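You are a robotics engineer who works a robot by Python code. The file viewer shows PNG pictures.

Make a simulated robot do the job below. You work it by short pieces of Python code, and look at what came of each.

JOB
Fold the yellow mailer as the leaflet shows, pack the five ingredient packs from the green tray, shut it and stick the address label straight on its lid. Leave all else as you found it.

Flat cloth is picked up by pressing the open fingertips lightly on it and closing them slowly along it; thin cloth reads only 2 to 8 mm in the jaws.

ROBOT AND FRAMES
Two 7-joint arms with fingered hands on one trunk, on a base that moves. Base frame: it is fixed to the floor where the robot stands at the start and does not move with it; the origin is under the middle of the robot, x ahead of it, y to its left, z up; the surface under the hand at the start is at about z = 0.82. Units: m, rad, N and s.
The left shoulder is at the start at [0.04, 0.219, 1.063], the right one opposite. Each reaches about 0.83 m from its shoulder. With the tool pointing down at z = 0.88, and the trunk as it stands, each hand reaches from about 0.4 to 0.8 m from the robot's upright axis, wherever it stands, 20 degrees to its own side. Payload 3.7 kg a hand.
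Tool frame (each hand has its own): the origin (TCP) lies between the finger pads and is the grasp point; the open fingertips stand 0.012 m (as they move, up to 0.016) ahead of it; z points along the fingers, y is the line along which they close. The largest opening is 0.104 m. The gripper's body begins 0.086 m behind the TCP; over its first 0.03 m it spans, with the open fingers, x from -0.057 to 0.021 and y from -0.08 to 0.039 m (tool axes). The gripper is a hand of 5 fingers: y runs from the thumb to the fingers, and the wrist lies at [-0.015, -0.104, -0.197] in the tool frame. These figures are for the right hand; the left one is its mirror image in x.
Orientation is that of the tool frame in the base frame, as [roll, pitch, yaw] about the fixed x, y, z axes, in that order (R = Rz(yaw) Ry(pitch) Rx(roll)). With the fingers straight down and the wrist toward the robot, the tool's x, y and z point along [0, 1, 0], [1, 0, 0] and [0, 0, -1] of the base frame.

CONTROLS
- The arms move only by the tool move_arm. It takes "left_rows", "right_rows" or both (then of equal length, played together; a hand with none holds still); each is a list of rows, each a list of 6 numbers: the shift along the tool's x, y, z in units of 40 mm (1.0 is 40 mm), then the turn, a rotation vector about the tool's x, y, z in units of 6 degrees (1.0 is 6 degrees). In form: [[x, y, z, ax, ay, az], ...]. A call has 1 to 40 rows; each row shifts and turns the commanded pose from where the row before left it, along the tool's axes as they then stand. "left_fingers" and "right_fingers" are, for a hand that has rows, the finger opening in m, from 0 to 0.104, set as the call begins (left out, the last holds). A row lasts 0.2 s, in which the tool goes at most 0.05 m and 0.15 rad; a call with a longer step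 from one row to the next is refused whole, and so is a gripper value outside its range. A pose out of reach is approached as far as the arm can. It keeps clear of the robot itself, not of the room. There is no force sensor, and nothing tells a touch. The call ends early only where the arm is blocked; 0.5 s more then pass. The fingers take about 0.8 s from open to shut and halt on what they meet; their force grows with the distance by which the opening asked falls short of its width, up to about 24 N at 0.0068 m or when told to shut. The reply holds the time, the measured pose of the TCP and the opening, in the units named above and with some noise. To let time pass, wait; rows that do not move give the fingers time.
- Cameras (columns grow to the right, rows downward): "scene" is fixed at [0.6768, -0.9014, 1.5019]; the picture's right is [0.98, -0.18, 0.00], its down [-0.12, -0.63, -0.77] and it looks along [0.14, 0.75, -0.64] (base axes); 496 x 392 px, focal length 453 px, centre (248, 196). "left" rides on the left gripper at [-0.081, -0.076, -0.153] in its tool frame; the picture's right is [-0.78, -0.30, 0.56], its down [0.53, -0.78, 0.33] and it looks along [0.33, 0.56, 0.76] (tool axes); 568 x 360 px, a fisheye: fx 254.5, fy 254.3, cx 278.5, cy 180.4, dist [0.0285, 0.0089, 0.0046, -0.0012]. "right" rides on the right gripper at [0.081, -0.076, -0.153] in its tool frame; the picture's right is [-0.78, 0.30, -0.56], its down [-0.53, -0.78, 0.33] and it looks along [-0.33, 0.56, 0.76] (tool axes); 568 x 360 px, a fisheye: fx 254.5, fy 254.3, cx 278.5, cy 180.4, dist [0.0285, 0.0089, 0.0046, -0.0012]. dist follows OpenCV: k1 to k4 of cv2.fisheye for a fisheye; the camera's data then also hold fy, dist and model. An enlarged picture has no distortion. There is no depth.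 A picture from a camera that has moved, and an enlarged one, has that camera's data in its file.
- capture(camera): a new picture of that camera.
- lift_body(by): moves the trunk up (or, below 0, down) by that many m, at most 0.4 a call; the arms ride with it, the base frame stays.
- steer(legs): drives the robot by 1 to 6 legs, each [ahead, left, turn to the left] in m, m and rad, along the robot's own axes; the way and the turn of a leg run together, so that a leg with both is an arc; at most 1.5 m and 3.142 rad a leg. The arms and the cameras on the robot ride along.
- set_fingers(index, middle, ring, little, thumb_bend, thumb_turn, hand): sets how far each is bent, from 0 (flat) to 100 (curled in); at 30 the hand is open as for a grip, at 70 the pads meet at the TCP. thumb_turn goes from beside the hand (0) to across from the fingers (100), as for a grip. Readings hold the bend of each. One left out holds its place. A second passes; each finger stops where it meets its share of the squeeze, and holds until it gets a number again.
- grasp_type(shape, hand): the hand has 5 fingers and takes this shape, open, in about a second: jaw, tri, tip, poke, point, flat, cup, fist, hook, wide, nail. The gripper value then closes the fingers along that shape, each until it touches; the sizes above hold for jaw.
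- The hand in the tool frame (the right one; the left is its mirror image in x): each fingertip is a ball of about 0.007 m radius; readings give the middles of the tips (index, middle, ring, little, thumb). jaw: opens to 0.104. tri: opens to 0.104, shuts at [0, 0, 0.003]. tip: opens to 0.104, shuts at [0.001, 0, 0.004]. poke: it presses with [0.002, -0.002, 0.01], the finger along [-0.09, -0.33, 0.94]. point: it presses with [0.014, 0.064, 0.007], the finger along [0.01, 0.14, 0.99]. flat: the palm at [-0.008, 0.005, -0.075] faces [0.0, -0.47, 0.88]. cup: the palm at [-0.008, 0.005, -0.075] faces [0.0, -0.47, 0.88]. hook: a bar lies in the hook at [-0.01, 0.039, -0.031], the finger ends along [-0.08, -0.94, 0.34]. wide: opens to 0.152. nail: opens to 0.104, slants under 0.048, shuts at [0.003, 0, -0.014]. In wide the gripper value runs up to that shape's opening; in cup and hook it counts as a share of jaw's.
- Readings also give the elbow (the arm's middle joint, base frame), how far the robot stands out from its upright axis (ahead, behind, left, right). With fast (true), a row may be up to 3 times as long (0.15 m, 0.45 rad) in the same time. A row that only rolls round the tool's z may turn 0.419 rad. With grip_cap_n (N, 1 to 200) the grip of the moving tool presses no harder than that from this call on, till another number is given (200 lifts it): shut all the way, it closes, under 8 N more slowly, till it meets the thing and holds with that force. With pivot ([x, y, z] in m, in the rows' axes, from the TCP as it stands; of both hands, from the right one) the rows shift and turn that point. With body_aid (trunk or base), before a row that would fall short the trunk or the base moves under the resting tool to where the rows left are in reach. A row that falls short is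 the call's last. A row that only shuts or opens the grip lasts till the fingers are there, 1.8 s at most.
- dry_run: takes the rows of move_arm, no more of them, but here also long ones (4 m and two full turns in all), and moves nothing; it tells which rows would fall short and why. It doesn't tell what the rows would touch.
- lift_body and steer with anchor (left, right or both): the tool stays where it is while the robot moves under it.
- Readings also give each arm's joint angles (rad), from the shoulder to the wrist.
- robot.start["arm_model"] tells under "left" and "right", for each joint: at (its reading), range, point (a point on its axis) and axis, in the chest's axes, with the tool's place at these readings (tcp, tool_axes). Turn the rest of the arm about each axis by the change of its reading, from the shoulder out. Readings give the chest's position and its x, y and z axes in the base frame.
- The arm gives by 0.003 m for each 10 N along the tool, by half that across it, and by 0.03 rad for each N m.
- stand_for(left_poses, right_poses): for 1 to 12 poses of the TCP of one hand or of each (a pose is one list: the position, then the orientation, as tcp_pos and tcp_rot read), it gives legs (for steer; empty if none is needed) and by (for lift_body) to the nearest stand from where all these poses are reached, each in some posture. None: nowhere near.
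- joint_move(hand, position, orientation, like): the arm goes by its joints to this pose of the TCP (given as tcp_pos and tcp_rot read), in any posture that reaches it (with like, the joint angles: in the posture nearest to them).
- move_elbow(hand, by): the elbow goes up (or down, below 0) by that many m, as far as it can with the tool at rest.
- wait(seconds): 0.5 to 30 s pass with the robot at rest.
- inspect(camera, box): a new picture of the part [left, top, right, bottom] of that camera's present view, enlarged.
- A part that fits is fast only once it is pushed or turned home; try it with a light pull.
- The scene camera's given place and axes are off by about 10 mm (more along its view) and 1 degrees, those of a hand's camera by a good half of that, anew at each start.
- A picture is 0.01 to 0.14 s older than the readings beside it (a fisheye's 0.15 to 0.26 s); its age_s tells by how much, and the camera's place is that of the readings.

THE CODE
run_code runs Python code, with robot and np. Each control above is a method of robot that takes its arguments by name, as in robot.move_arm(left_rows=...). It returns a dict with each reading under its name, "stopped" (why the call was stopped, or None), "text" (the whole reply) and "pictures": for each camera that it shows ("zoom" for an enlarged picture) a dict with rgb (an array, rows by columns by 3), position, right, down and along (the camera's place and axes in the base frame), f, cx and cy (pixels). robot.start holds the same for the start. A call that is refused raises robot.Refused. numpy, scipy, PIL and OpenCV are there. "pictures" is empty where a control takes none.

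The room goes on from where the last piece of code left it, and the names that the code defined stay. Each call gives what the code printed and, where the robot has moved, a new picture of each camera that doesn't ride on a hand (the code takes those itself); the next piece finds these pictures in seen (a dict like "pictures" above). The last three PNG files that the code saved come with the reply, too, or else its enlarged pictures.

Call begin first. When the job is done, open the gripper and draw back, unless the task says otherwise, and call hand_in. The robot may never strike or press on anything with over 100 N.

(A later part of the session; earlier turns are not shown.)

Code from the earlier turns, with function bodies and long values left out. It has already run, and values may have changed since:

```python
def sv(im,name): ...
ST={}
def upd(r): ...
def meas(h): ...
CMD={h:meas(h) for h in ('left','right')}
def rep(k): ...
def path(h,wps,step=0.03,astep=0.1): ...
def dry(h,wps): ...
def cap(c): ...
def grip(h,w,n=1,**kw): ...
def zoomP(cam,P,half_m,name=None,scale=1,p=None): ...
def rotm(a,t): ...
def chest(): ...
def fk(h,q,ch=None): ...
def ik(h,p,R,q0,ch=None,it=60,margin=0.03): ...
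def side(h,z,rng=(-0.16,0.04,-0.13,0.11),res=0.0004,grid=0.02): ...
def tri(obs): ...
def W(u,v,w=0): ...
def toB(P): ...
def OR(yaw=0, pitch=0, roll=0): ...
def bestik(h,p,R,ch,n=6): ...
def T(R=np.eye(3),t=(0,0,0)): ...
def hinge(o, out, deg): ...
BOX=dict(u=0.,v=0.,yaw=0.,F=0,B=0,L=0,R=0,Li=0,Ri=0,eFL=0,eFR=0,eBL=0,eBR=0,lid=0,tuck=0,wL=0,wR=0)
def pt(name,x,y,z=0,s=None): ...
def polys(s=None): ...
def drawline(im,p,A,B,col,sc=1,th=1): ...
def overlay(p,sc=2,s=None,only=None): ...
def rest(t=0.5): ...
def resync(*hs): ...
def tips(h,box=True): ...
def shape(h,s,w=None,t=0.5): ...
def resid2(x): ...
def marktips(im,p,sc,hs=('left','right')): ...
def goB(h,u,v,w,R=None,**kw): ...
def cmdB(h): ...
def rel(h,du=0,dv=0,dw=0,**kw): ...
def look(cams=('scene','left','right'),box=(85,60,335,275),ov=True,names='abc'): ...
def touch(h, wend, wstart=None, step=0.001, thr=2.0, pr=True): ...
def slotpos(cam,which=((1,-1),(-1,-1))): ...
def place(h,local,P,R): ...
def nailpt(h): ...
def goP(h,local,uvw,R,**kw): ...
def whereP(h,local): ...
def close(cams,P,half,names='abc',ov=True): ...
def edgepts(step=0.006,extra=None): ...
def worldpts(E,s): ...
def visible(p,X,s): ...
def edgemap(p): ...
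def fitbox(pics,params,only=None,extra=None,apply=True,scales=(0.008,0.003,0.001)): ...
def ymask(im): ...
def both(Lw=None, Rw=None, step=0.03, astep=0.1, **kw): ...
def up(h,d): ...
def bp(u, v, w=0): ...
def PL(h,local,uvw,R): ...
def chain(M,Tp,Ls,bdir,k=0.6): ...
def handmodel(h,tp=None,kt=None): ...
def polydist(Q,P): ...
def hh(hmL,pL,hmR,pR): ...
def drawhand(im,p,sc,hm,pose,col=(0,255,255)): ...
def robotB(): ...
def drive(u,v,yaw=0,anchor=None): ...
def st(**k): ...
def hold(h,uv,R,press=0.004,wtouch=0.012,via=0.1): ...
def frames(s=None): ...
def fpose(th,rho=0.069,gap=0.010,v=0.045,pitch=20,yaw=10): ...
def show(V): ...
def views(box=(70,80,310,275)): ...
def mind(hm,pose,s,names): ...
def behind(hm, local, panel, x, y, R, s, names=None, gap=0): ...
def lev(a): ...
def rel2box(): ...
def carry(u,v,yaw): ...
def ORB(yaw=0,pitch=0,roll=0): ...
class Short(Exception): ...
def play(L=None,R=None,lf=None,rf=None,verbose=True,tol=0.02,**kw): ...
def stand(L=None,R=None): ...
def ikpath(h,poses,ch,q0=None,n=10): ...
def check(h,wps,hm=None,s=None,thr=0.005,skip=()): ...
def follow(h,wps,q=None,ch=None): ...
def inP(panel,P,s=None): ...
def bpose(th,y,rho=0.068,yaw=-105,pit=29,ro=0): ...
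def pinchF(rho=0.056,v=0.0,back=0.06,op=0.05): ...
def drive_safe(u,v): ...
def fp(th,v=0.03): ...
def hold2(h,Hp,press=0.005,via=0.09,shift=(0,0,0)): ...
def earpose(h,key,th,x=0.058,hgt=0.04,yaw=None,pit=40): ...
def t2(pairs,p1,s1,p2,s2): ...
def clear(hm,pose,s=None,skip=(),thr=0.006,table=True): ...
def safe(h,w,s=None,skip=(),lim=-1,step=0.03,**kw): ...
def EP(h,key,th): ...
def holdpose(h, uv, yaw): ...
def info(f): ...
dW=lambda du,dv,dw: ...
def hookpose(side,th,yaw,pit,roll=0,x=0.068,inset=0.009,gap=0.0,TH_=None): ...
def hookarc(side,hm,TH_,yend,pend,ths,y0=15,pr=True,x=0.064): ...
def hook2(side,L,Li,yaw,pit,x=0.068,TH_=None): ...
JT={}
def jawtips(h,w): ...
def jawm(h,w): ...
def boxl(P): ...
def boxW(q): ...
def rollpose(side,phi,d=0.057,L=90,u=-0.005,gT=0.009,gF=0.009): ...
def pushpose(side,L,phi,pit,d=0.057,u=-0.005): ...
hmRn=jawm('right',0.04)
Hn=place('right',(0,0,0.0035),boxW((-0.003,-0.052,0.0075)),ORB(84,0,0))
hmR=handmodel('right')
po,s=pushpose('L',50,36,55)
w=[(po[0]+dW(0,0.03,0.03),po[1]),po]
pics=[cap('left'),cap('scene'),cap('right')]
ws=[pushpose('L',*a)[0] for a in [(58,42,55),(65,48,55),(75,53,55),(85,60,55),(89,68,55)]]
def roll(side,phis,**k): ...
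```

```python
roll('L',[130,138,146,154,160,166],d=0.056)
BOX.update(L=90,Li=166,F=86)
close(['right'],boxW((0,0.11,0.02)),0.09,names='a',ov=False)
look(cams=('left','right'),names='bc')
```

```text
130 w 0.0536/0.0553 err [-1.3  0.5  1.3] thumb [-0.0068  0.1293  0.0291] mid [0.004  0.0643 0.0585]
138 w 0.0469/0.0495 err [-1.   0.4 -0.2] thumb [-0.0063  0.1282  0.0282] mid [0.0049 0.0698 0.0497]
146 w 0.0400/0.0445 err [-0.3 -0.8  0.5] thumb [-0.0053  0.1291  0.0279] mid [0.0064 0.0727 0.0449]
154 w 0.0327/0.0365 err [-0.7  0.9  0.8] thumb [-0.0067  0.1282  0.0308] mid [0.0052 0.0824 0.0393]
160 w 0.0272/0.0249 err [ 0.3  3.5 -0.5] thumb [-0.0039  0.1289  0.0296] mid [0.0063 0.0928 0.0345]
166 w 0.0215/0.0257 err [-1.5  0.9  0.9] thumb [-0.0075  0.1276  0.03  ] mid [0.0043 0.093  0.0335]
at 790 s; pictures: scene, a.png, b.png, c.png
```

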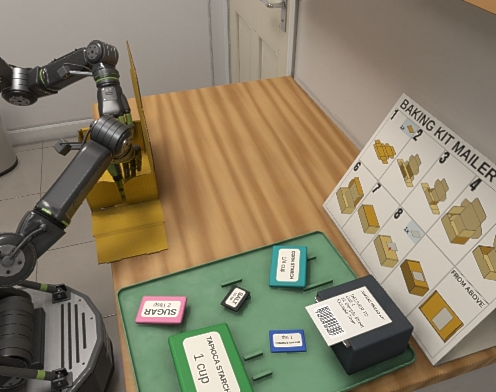

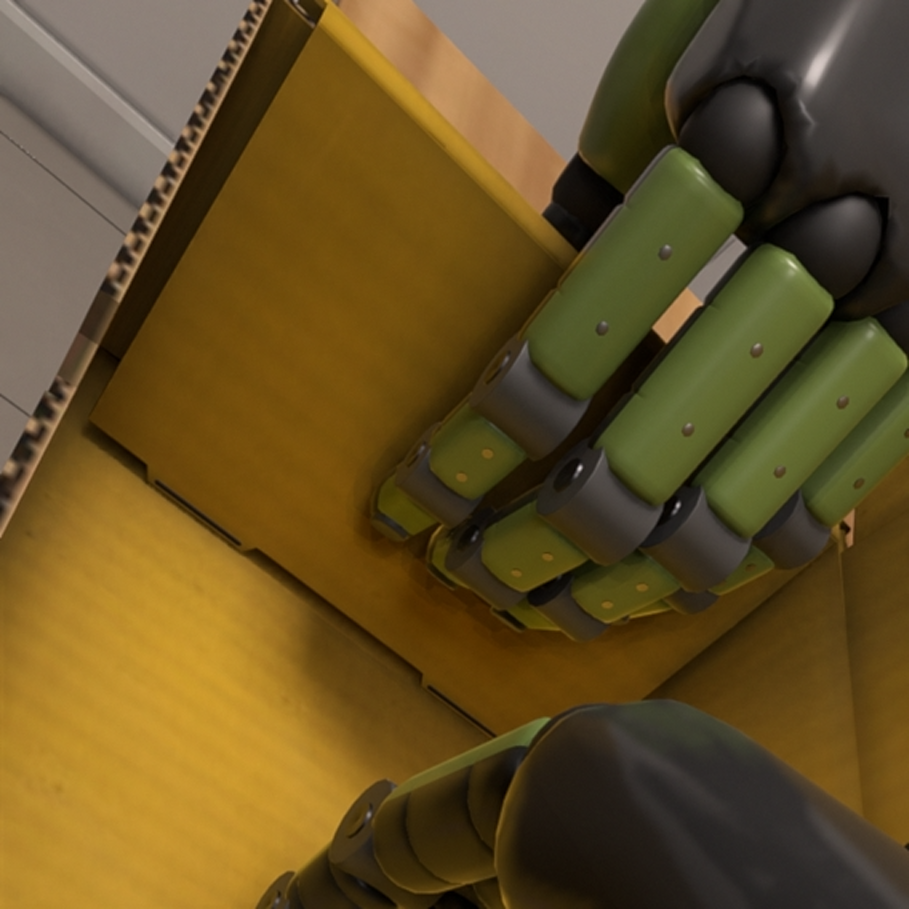

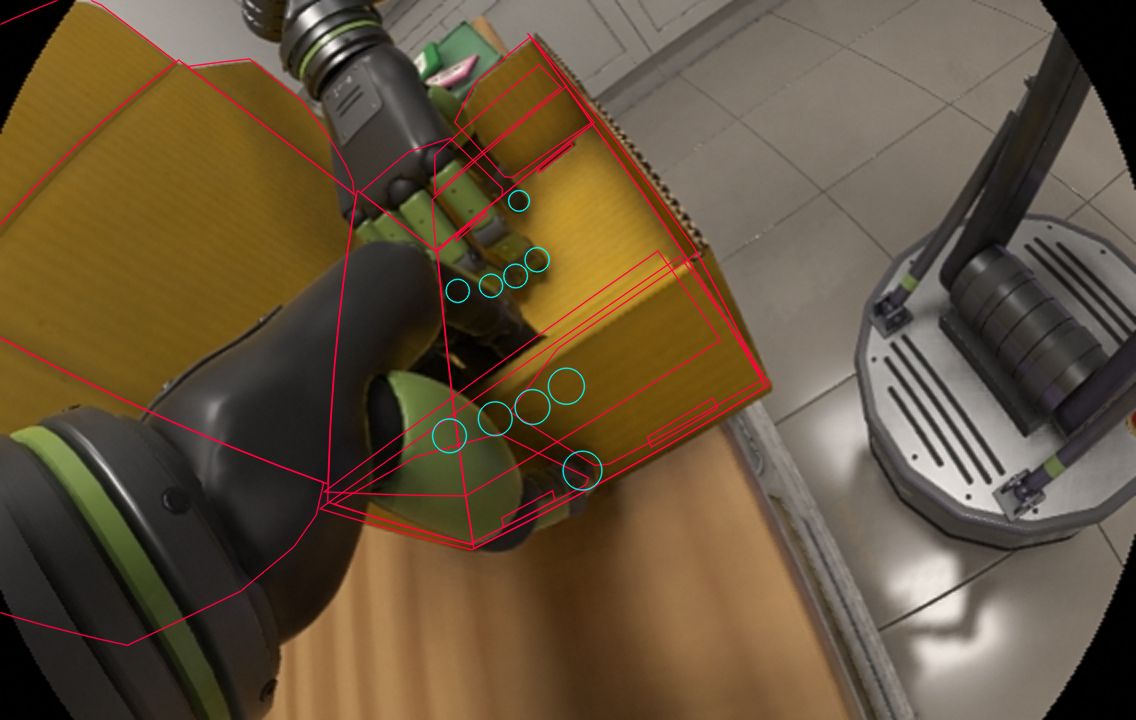

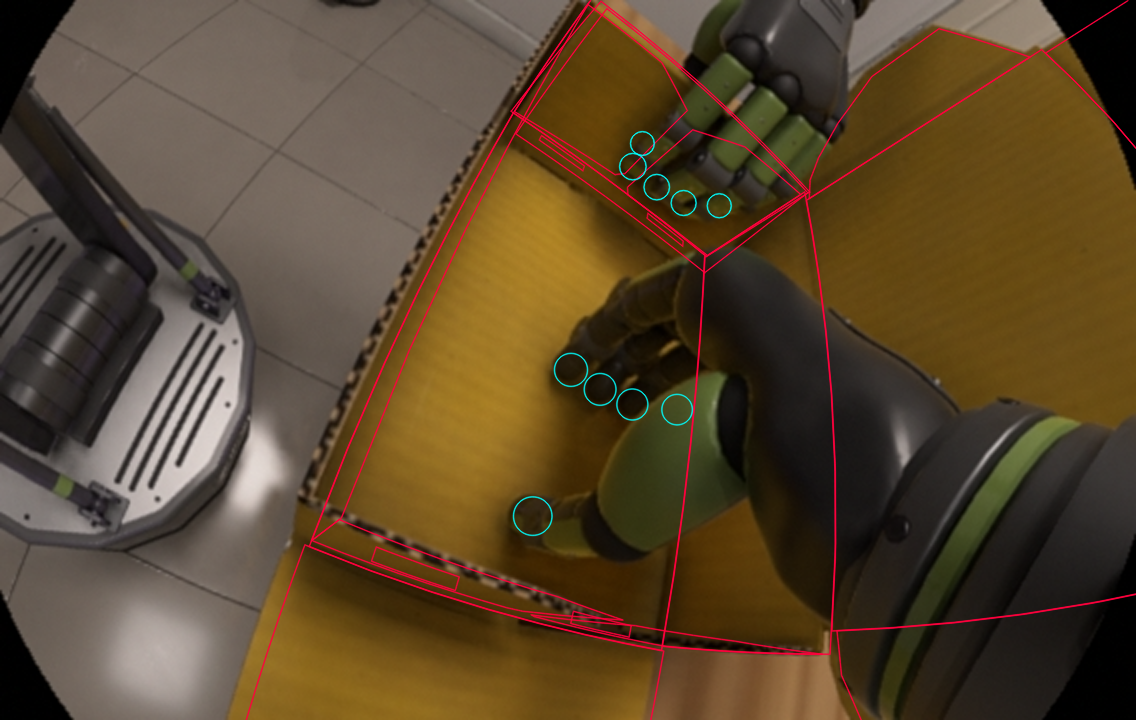

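```python
roll('L',[172,178],d=0.056)
rest(0.5); print(ST['left_grip_width'])
grip('left',0.0,2); rest(0.7); print(ST['left_grip_width']); rep('left')
print(np.array([boxl(W(*t)) for t in tips('left')]).round(4))
BOX.update(L=90,Li=180,F=85)
close(['right'],boxW((0,0.11,0.02)),0.09,names='a',ov=False)
look(cams=('left',),names='b')
```

```text
172 w 0.0158/0.0207 err [ 0.4 -0.1  4. ] thumb [-0.0044  0.1281  0.0323] mid [0.0066 0.0967 0.0342]
178 w 0.0100/0.0196 err [-0.7 -2.1  2.3] thumb [-0.0064  0.128   0.0316] mid [0.0066 0.0968 0.0319]
0.0187
0.0187
left pos [0.5304 0.1738 0.8564] err mm [-0.5 -1.8  2.4] rot err deg [-0.5 -0.5  0. ] w 0.0187
[[-0.0115  0.0987  0.0307]
 [ 0.0051  0.0971  0.0314]
 [ 0.0226  0.0976  0.0353]
 [ 0.0373  0.1002  0.0465]
 [-0.0062  0.1282  0.0317]]
at 794 s; pictures: scene, a.png, b.png
```

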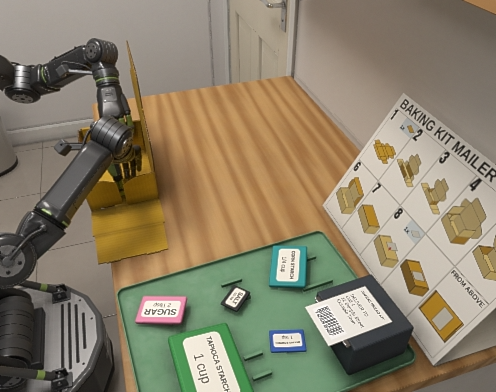

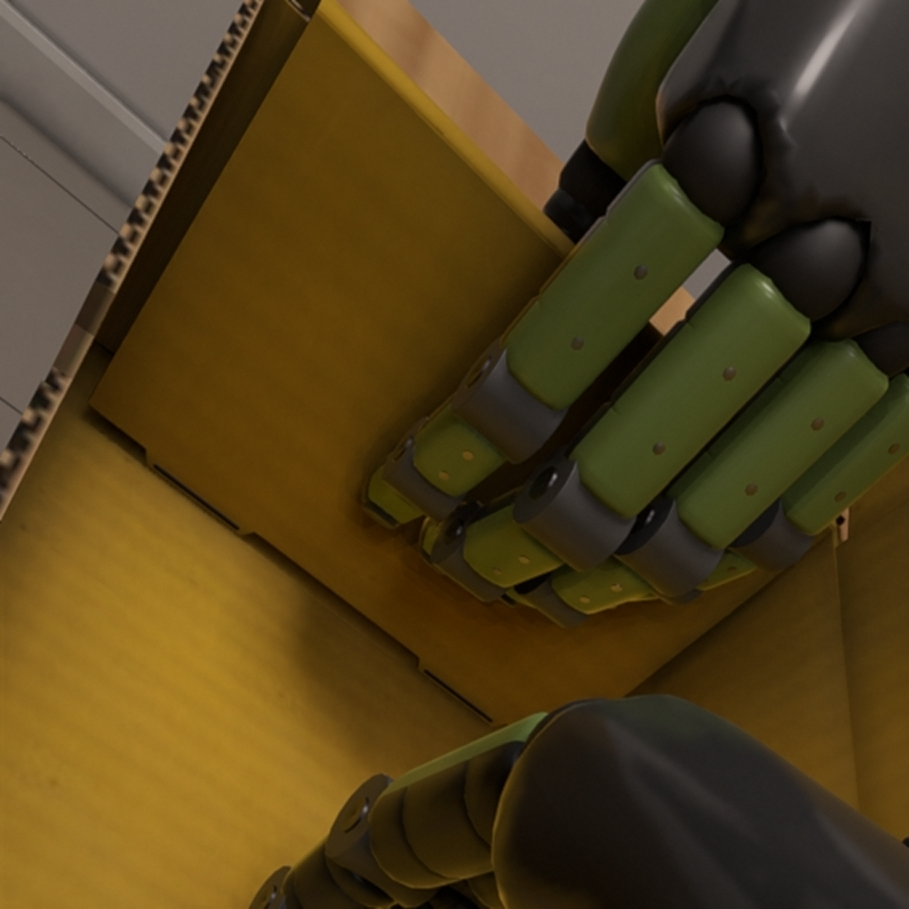

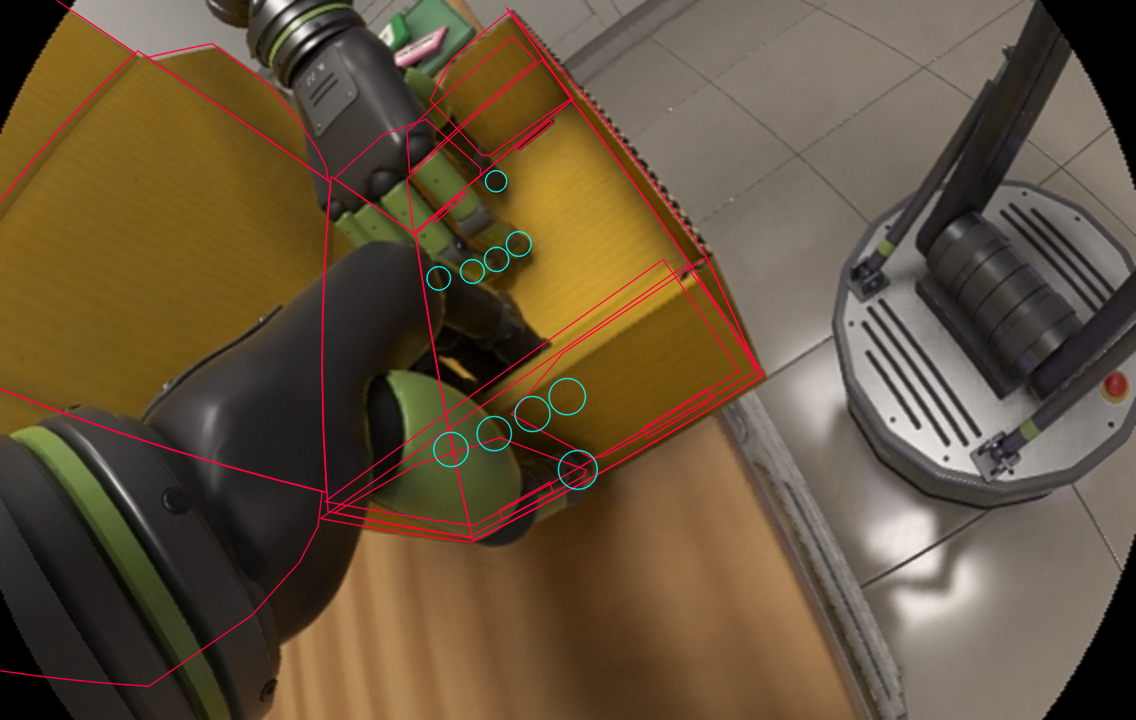

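```python
z=zoomP('left',boxW((-0.075,0.118,0.08)),0.02); sv(z['rgb'],'a.png')
z=zoomP('right',boxW((-0.045,0.10,0.003)),0.035); sv(z['rgb'],'b.png')
z=zoomP('right',boxW((-0.074,0.118,0.075)),0.025); sv(z['rgb'],'c.png')
print(boxl(z['position']))
```

```text
[-0.0945 -0.1285  0.1669]
at 794 s; pictures: a.png, b.png, c.png
```

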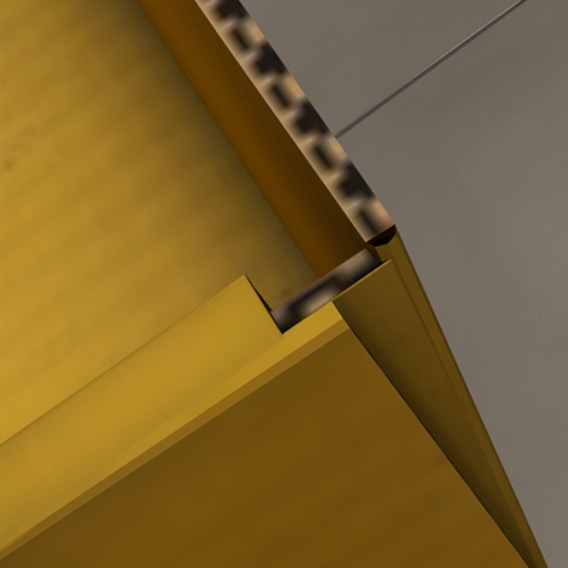

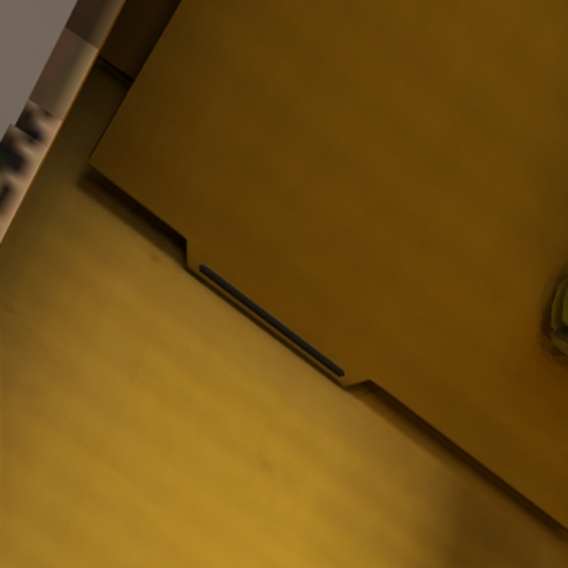

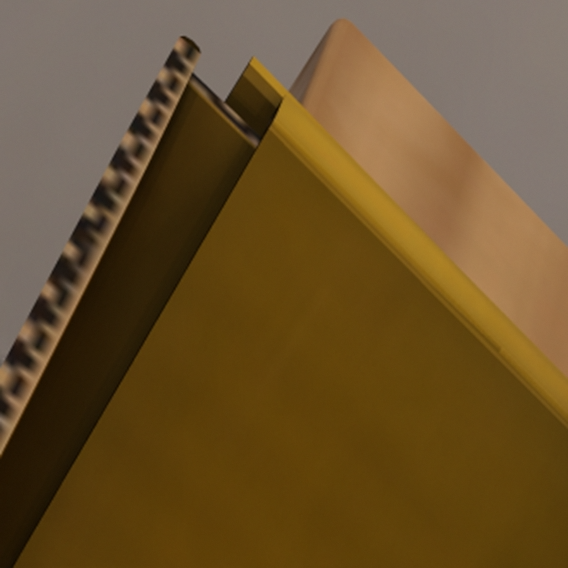

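```python
def state(h):
    p,R=meas(h); T_=np.array([boxl(p+R@t) for t in np.array(ST[h+'_fingertips'])])
    print('w %.4f'%ST[h+'_grip_width'],'err',np.round((p-CMD[h][0])*1000,1),'thumb',T_[4].round(4),'mid',T_[1].round(4))
tl=np.array(ST['left_fingertips'])[4].copy(); Pt=CMD['left'][0]+CMD['left'][1]@tl
for pit in [4,7,10,13]:
    po=place('left',tl,Pt,ORB(-90,pit,0))
    play(L=path('left',[po],0.008),verbose=False); rest(0.5); state('left')
z=zoomP('right',boxW((-0.045,0.10,0.003)),0.05); sv(z['rgb'],'a.png')
z=zoomP('left',boxW((-0.075,0.118,0.08)),0.02); sv(z['rgb'],'b.png')
```

```text
w 0.0171 err [-0.4 -1.   3. ] thumb [-0.0052  0.1282  0.0317] mid [0.0061 0.0993 0.0338]
w 0.0152 err [-0.6 -0.2  2.5] thumb [-0.0055  0.1273  0.0318] mid [0.0049 0.1027 0.0345]
w 0.0108 err [-1.   1.6  1. ] thumb [-0.0063  0.1269  0.0307] mid [0.0046 0.1069 0.0347]
w 0.0091 err [-1.2  1.2  0.6] thumb [-0.0059  0.1279  0.0308] mid [0.0047 0.1078 0.0341]
at 800 s; pictures: scene, a.png, b.png
```

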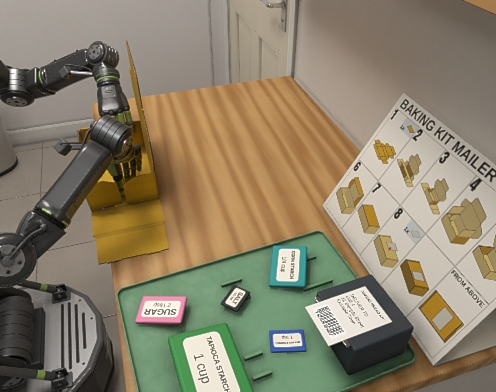

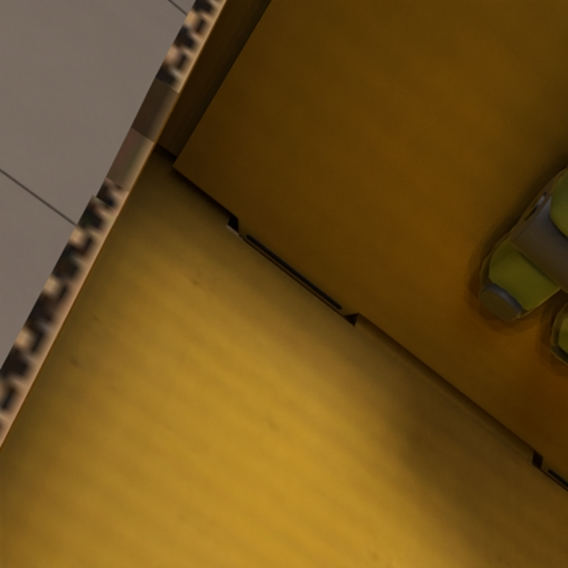

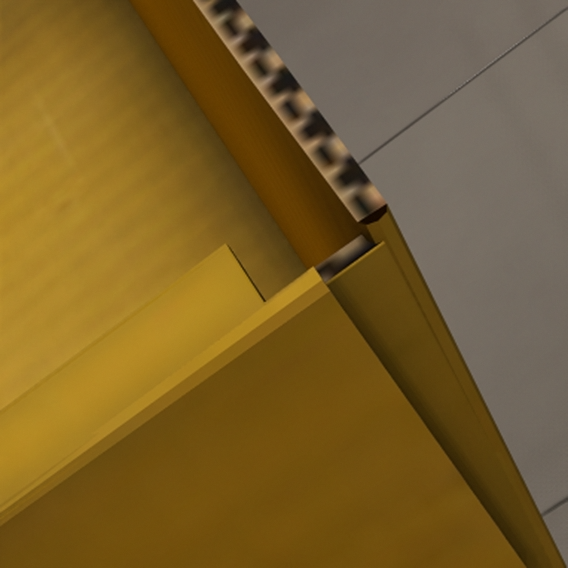

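```python
for pit in [9,5,1,-2]:
    po=place('left',tl,Pt,ORB(-90,pit,0))
    play(L=path('left',[po],0.008),verbose=False); rest(0.5); state('left')
z=zoomP('right',boxW((-0.045,0.10,0.003)),0.05); sv(z['rgb'],'a.png')
grip('left',0.02,2); rest(0.7); state('left')
grip('left',0.04,2); rest(1.0); state('left')
z=zoomP('right',boxW((-0.045,0.10,0.003)),0.05); sv(z['rgb'],'b.png')
z=zoomP('left',boxW((-0.06,0.118,0.06)),0.05); sv(z['rgb'],'c.png')
```

```text
w 0.0087 err [-1.   0.9  1.5] thumb [-0.0058  0.1275  0.0315] mid [0.0048 0.1072 0.0334]
w 0.0087 err [-1.6  1.   2.4] thumb [-0.0063  0.1276  0.0321] mid [0.0043 0.1074 0.0327]
w 0.0083 err [-1.4  0.8  3.6] thumb [-0.0061  0.1273  0.0331] mid [0.0043 0.1081 0.0329]
w 0.0082 err [-1.6  0.7  4.2] thumb [-0.0064  0.1272  0.0335] mid [0.0034 0.1081 0.0326]
w 0.0187 err [-2.4  0.3  1.9] thumb [-0.0069  0.1349  0.0295] mid [0.0034 0.1004 0.0281]
w 0.0377 err [-2.4  0.3  1.9] thumb [-0.0071  0.1454  0.0301] mid [0.0036 0.0898 0.0277]
at 809 s; pictures: scene, a.png, b.png, c.png
```

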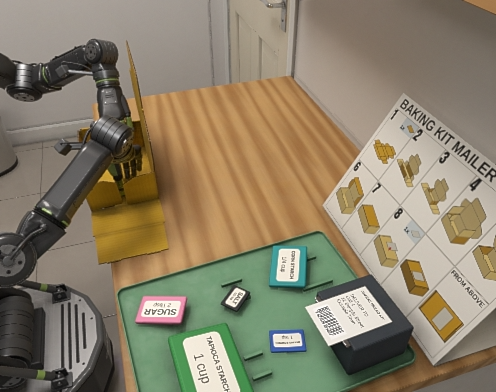

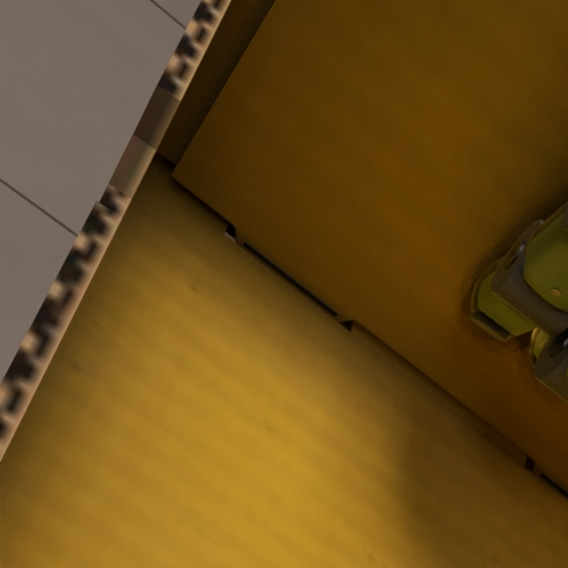

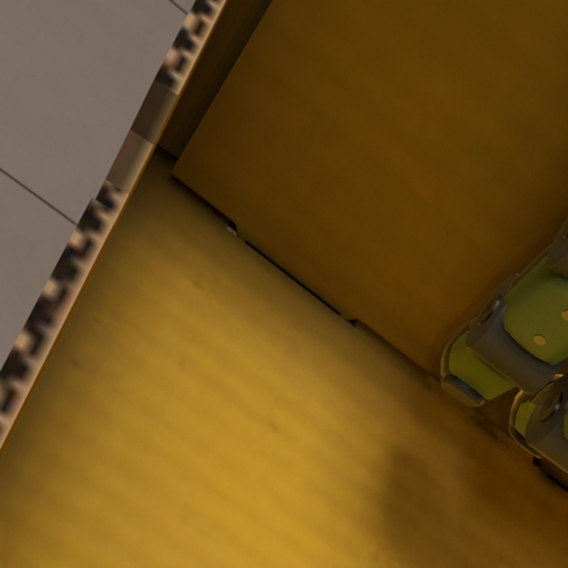

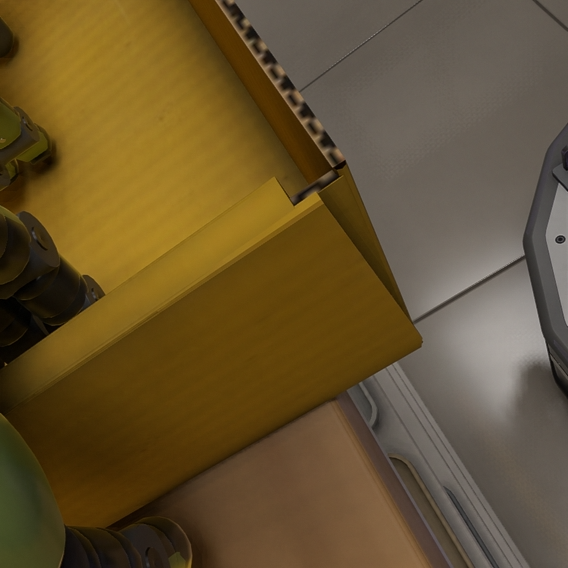

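```python
BOX.update(L=90,Li=180,F=84)
safe('left',[up('left',0.11)],lim=-2)
rel('right',dw=0.02)
safe('right',[up('right',0.11)],lim=-2)
p,R=CMD['right']
safe('right',[(p+dW(-0.03,-0.2,0.0),ORB(40,20,0))])
pics=[cap('left'),cap('scene'),cap('right')]
fitbox(pics,['u','v','yaw','B'],scales=(0.003,0.001))
look(box=(40,30,290,280))
```

```text
left pos [0.5307 0.1751 0.9649] err mm [-0.2 -0.4  1.6] rot err deg [-0.  -0.1  0.1] w 0.0377
right pos [0.5504 0.0095 0.8462] err mm [1.2 0.3 1.4] rot err deg [ 0.3  0.5 -0.1] w 0.0494
right pos [0.5499 0.0074 0.9564] err mm [ 0.7 -1.8  1.6] rot err deg [0.4 0.4 0. ] w 0.0498
right pos [ 0.5434 -0.1949  0.954 ] err mm [ 1.7 -2.  -0.8] rot err deg [0.2 0.3 0.1] w 0.0498
{'u': -0.1084, 'v': 0.0344, 'yaw': -0.9, 'B': 91.6} inliers<1.5mm 0.32 of 1104
at 816 s; pictures: scene, a.png, b.png, c.png
```

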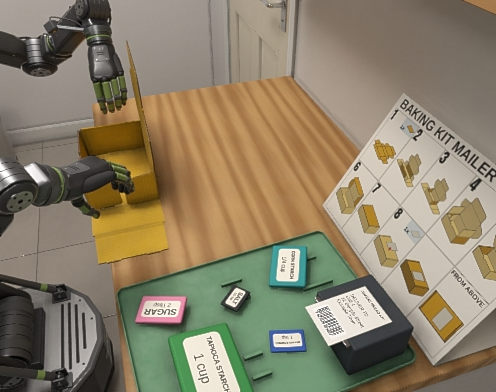

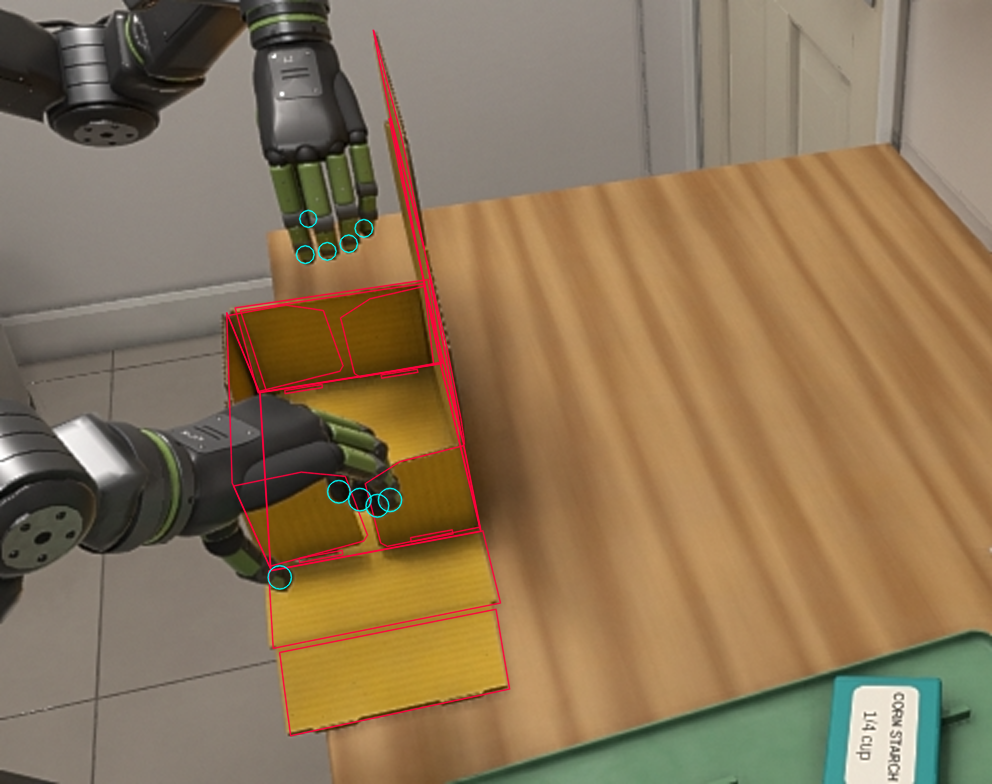

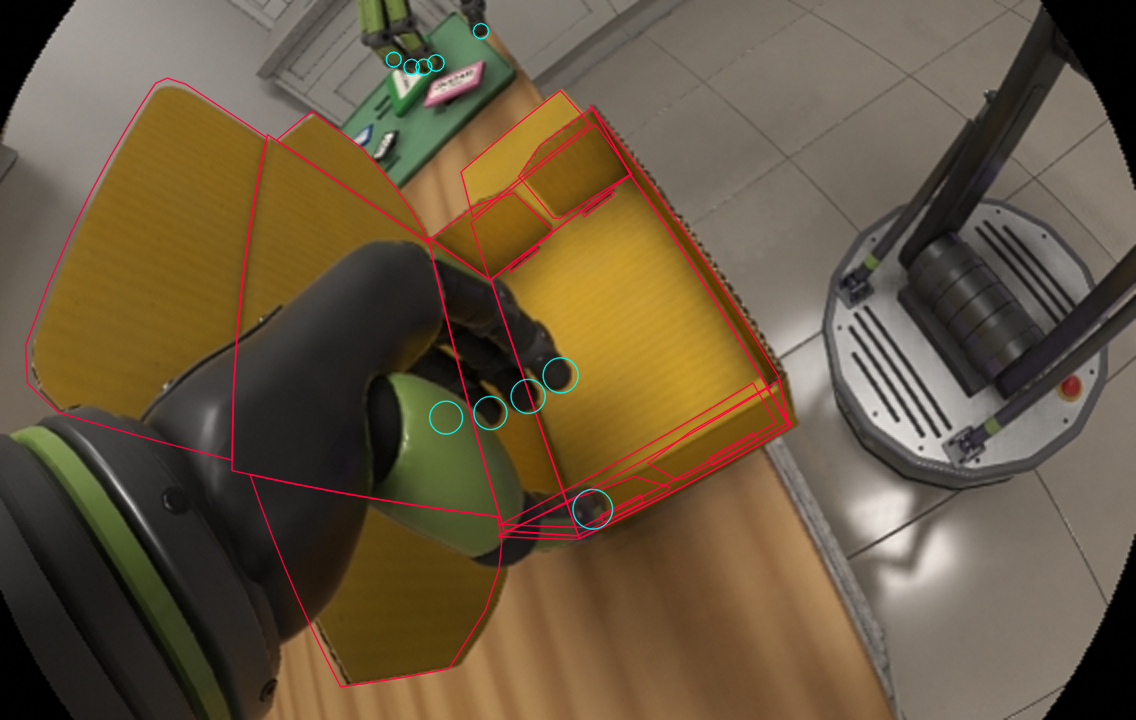

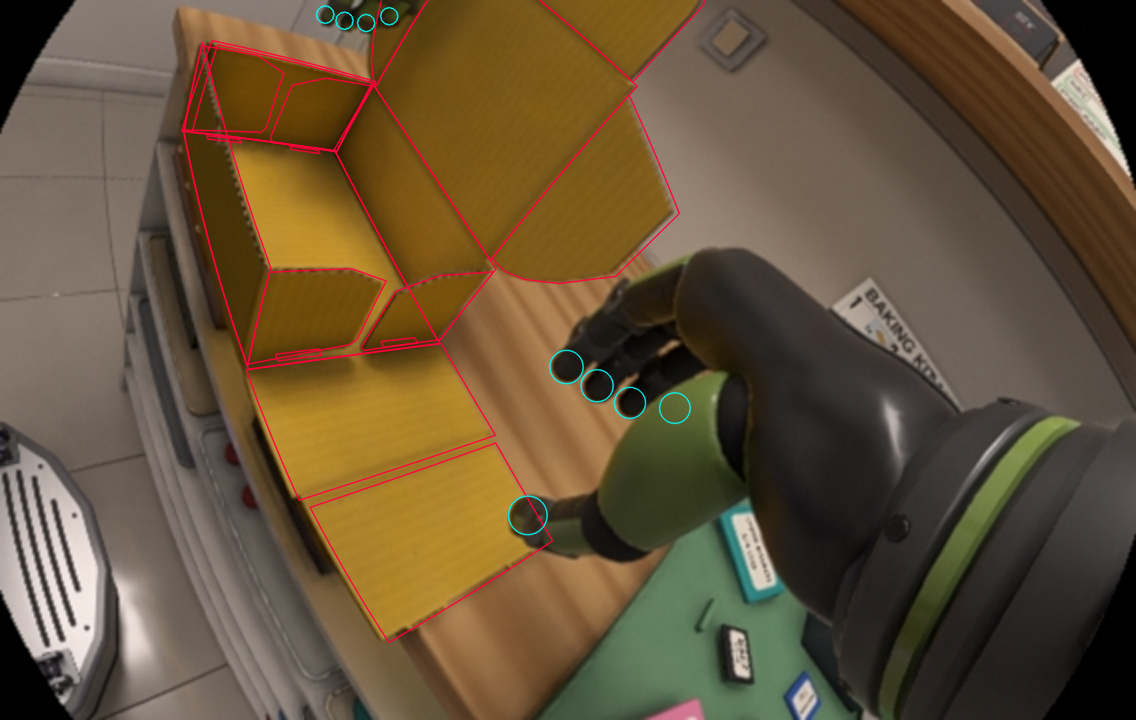

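```python
BOX['F']=82.5
grip('left',0.05,2); rest(0.5)
HnL=place('left',(0,0,0.0035),boxW((-0.003,0.046,0.0075)),ORB(-84,0,0))
print(clear(handmodel('left'),HnL,thr=0.008))
hold2('left',HnL,press=0.009,via=0.11)
hmL=handmodel('left')
shape('right','nail',0.046,0.5)
upd(robot.set_fingers(index=100,hand='right')); rest(1.5)
hmHR=handmodel('right'); THR=np.array(ST['right_fingertips'])[4].copy(); print(THR)
BOX.update(R=0,Ri=0)
po,s=hookpose('R',0,15,25,x=0.062,inset=0.008,gap=0.005,TH_=THR)
print(toB(po[0]+po[1]@THR),clear(hmHR,po,s,thr=0.005))
pre=(po[0]+dW(-0.028,0,0),po[1])
w=[(pre[0]+dW(0,0,0.08),po[1]),pre]
safe('right',w)
print(tips('right')[4])
close(['right','scene'],pt('Ri',0.062,-0.071),0.06)
```

```text
{'middle3-base': -0.7, 'ring3-base': 3.8, 'index3-base': 0.3, 'thumb3-base': 0.4, 'middle3-table': 1.3, 'ring3-table': 5.8, 'index3-table': 2.3, 'thumb3-table': 2.4}
left pos [0.5415 0.1044 0.8358] err mm [-0. -0. 11.] rot err deg [-0.1 -0.4  0.3] w 0.0501
[ 0.0002 -0.0311 -0.0142]
[-0.1758 -0.2355 -0.014 ] {'thumb3-Ri': 4.0}
right pos [ 0.5177 -0.2085  0.8094] err mm [ 1.6 -0.3  0.3] rot err deg [0.3 0.2 0. ] w 0.0352
[-0.2023 -0.236  -0.0136]
at 833 s; pictures: scene, a.png, b.png
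```

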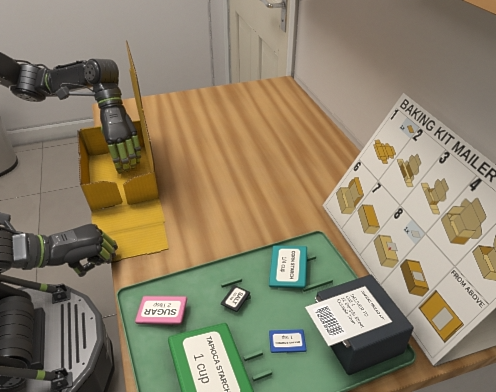

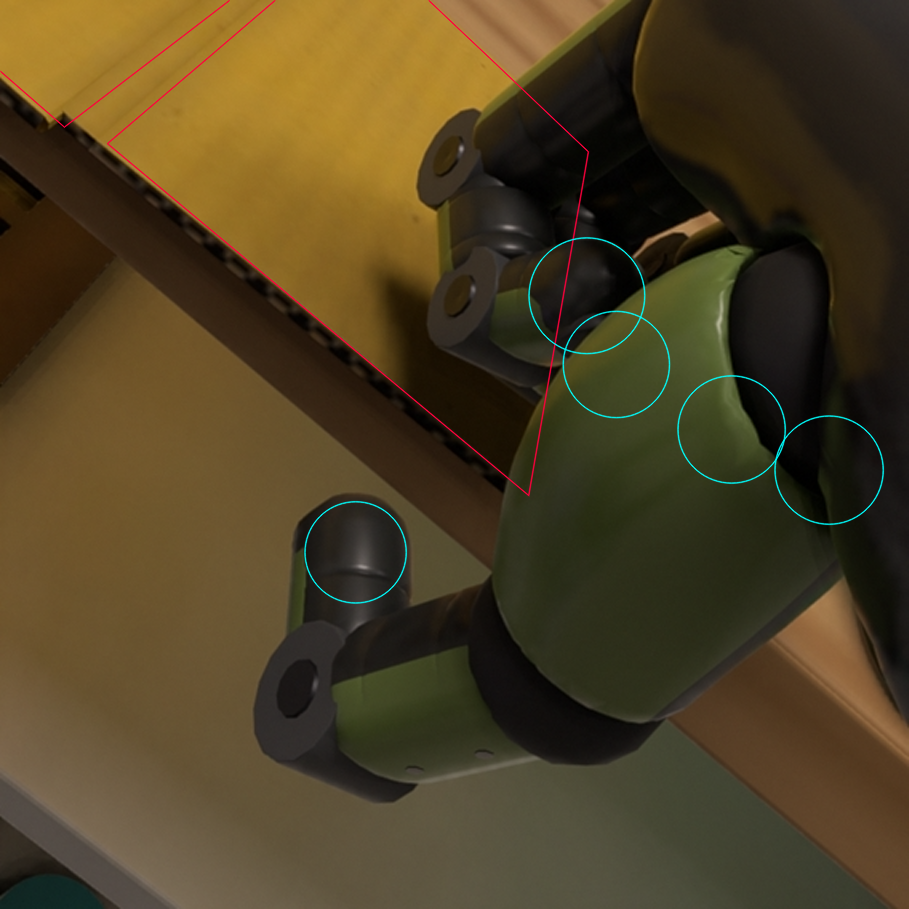

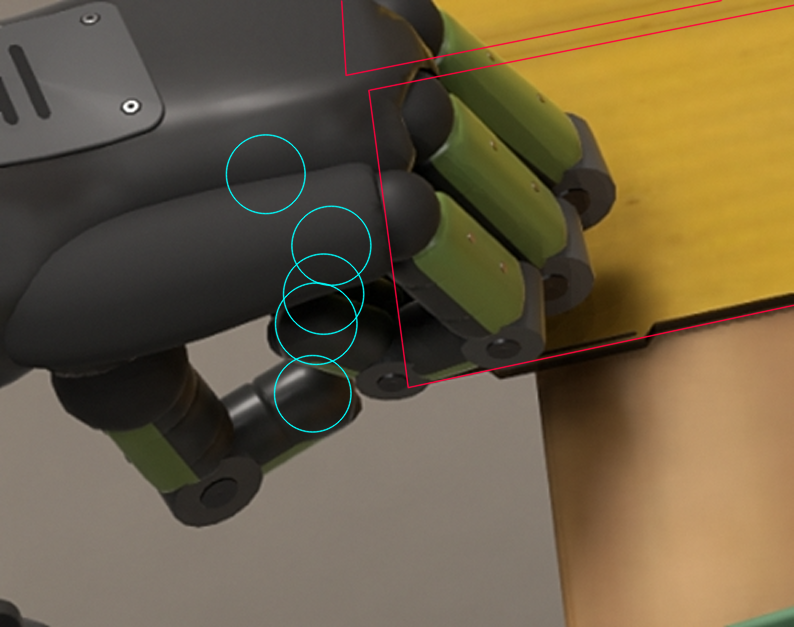

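```python
po,s=hookpose('R',0,15,25,x=0.062,inset=0.009,gap=0.005,TH_=THR)
def hk(side,L,Li,yaw,pit,x,inset,TH_):
    sg=1 if side=='L' else -1
    s=st(**{side:L,side+'i':Li})
    P=pt(side+'i',x,sg*(0.071-inset),-0.009,s)
    return place('left' if sg>0 else 'right',TH_,P,ORB(-sg*yaw,pit,0)),s
seq=[(0,0,15,25,.062,.009),(2,1,15,25,.062,.009),(4,2,15,25,.062,.010),(8,4,15,25,.062,.012),(13,6,20,25,.062,.013),(18,8,25,25,.063,.013),(24,10,30,25,.063,.013),(30,12,37,25,.064,.013),(36,14,43,27,.065,.013),(42,16,48,28,.065,.013),(46,18,52,28,.065,.013)]
arc=[]
for a in seq:
    q,s=hk('R',*a,THR); arc.append(q); c=clear(hmHR,q,s,thr=0.002); c.pop('thumb3-Ri',0)
    if c: print(a,c)
print(dry('right',[po]+arc)[:200])
play(R=path('right',[po],0.008))
play(R=path('right',arc,0.008))
BOX.update(R=46,Ri=18)
pics=[cap('left'),cap('scene'),cap('right')]
fitbox(pics,['R','Ri'],only=['R','Ri'],scales=(0.003,0.001))
print(inP('Ri',W(*tips('right')[4])))
look(cams=('left','right'),names='ab')
P=pt('Ri',0.07,0.0705)
z=zoomP('scene',P,0.05); sv(z['rgb'],'c.png')
```

```text
(13, 6, 20, 25, 0.062, 0.013) {'thumb2-Ri': 1.5}
(18, 8, 25, 25, 0.063, 0.013) {'thumb2-Ri': 1.5}
(24, 10, 30, 25, 0.063, 0.013) {'thumb2-Ri': 1.9}
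every row is in reach
right fingertips at the last pose, as now bent (base frame): [[0.51, -0.161, 0.992], [0.526, -0.163, 0.984], [0.536, -0.177, 0.989], [0.543, -0.187, 0.995], [0.512, -0.165, 0.942
right pos [ 0.5466 -0.2064  0.8089] err mm [ 1.7 -1.4 -0.2] rot err deg [0.3 0.3 0.1] w 0.0352
right pos [ 0.5316 -0.1387  0.9435] err mm [ 1.3 -4.  -0.4] rot err deg [0.1 0.2 0. ] w 0.0358
{'R': 46.5, 'Ri': 14.2} inliers<1.5mm 0.39 of 170
[ 0.0669 -0.0571 -0.0097]
at 840 s; pictures: scene, a.png, b.png, c.png
```

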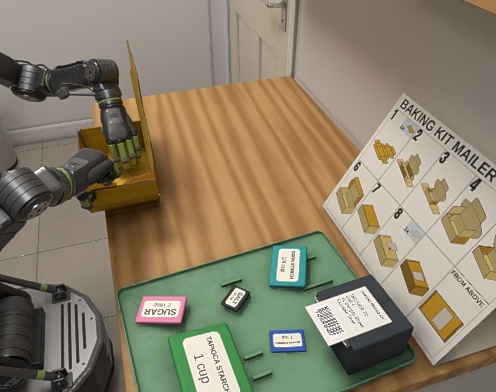

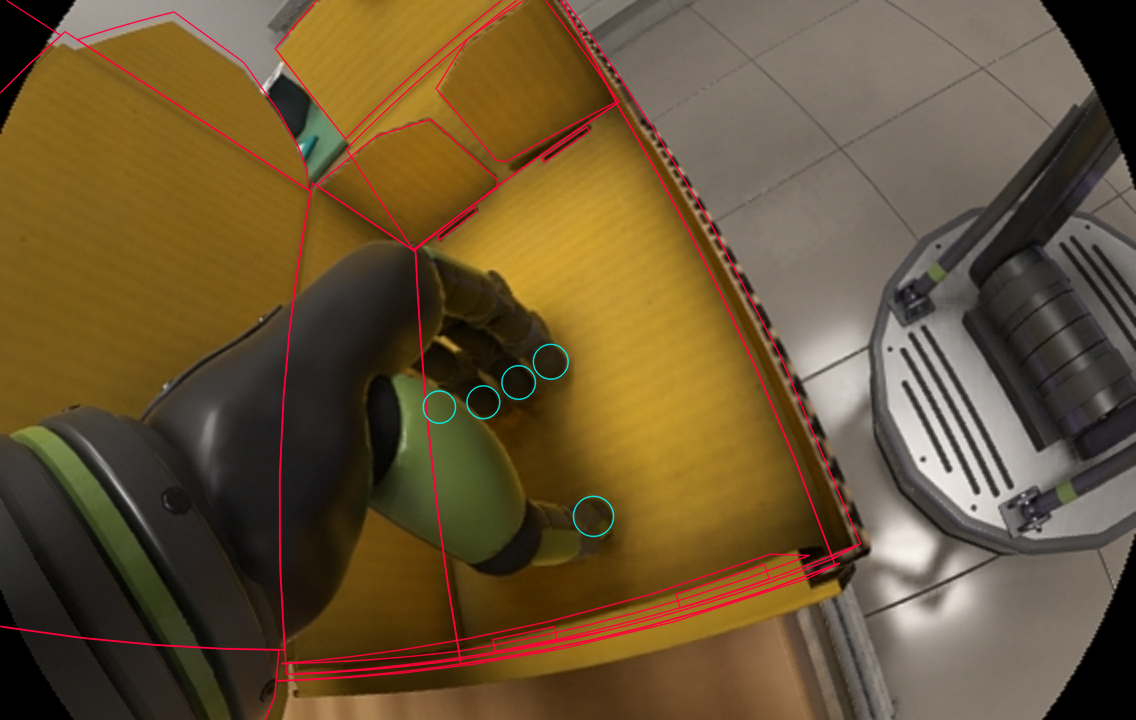

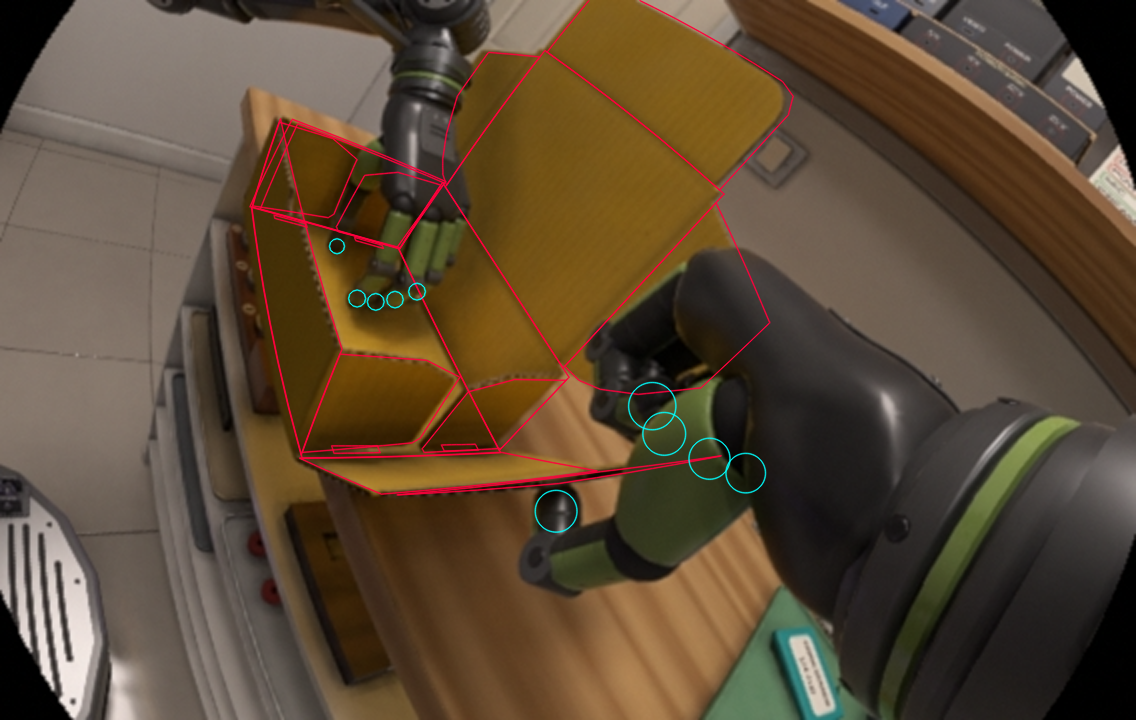

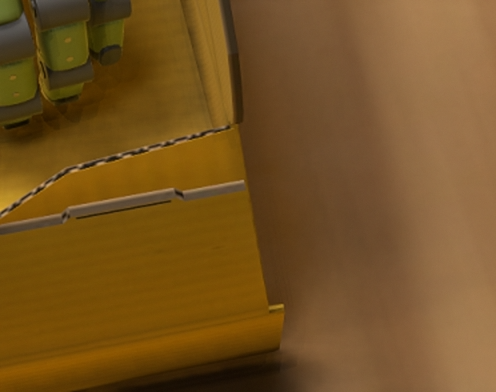

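```python
seq=[(49,19,56,30,.066,.013),(52,22,60,31,.066,.013),(55,26,64,32,.067,.013),(58,30,67,32,.067,.013),(61,34,70,32,.068,.013)]
for a in seq:
    q,s=hk('R',*a,THR); play(R=path('right',[q],0.005))
BOX.update(R=61,Ri=34)
pics=[cap('left'),cap('scene'),cap('right')]
fitbox(pics,['R','Ri'],only=['R','Ri'],scales=(0.003,0.001))
print(inP('Ri',W(*tips('right')[4])))
look(cams=('left','right'),names='ab')
P=pt('Ri',0.07,0.0705)
z=zoomP('scene',P,0.05); sv(z['rgb'],'c.png')
```

```text
right pos [ 0.528  -0.1297  0.9513] err mm [ 0.5 -3.2 -0.3] rot err deg [ 0.4  0.3 -0.2] w 0.0354
right pos [ 0.5257 -0.1171  0.9598] err mm [ 1.3 -1.5  1.5] rot err deg [0.2 0.1 0.2] w 0.0355
right pos [ 0.5237 -0.1051  0.966 ] err mm [ 2.5 -1.7  0.5] rot err deg [ 0.   0.4 -0.1] w 0.0355
right pos [ 0.5206 -0.0929  0.9716] err mm [ 2.3 -2.2  1.6] rot err deg [0.1 0.2 0.3] w 0.0355
right pos [ 0.5176 -0.08    0.9759] err mm [ 2.2 -2.3  1.7] rot err deg [0.2 0.2 0.2] w 0.0355
{'R': 70.8, 'Ri': 7.7} inliers<1.5mm 0.38 of 172
[ 0.0667 -0.056  -0.0051]
at 846 s; pictures: scene, a.png, b.png, c.png
```

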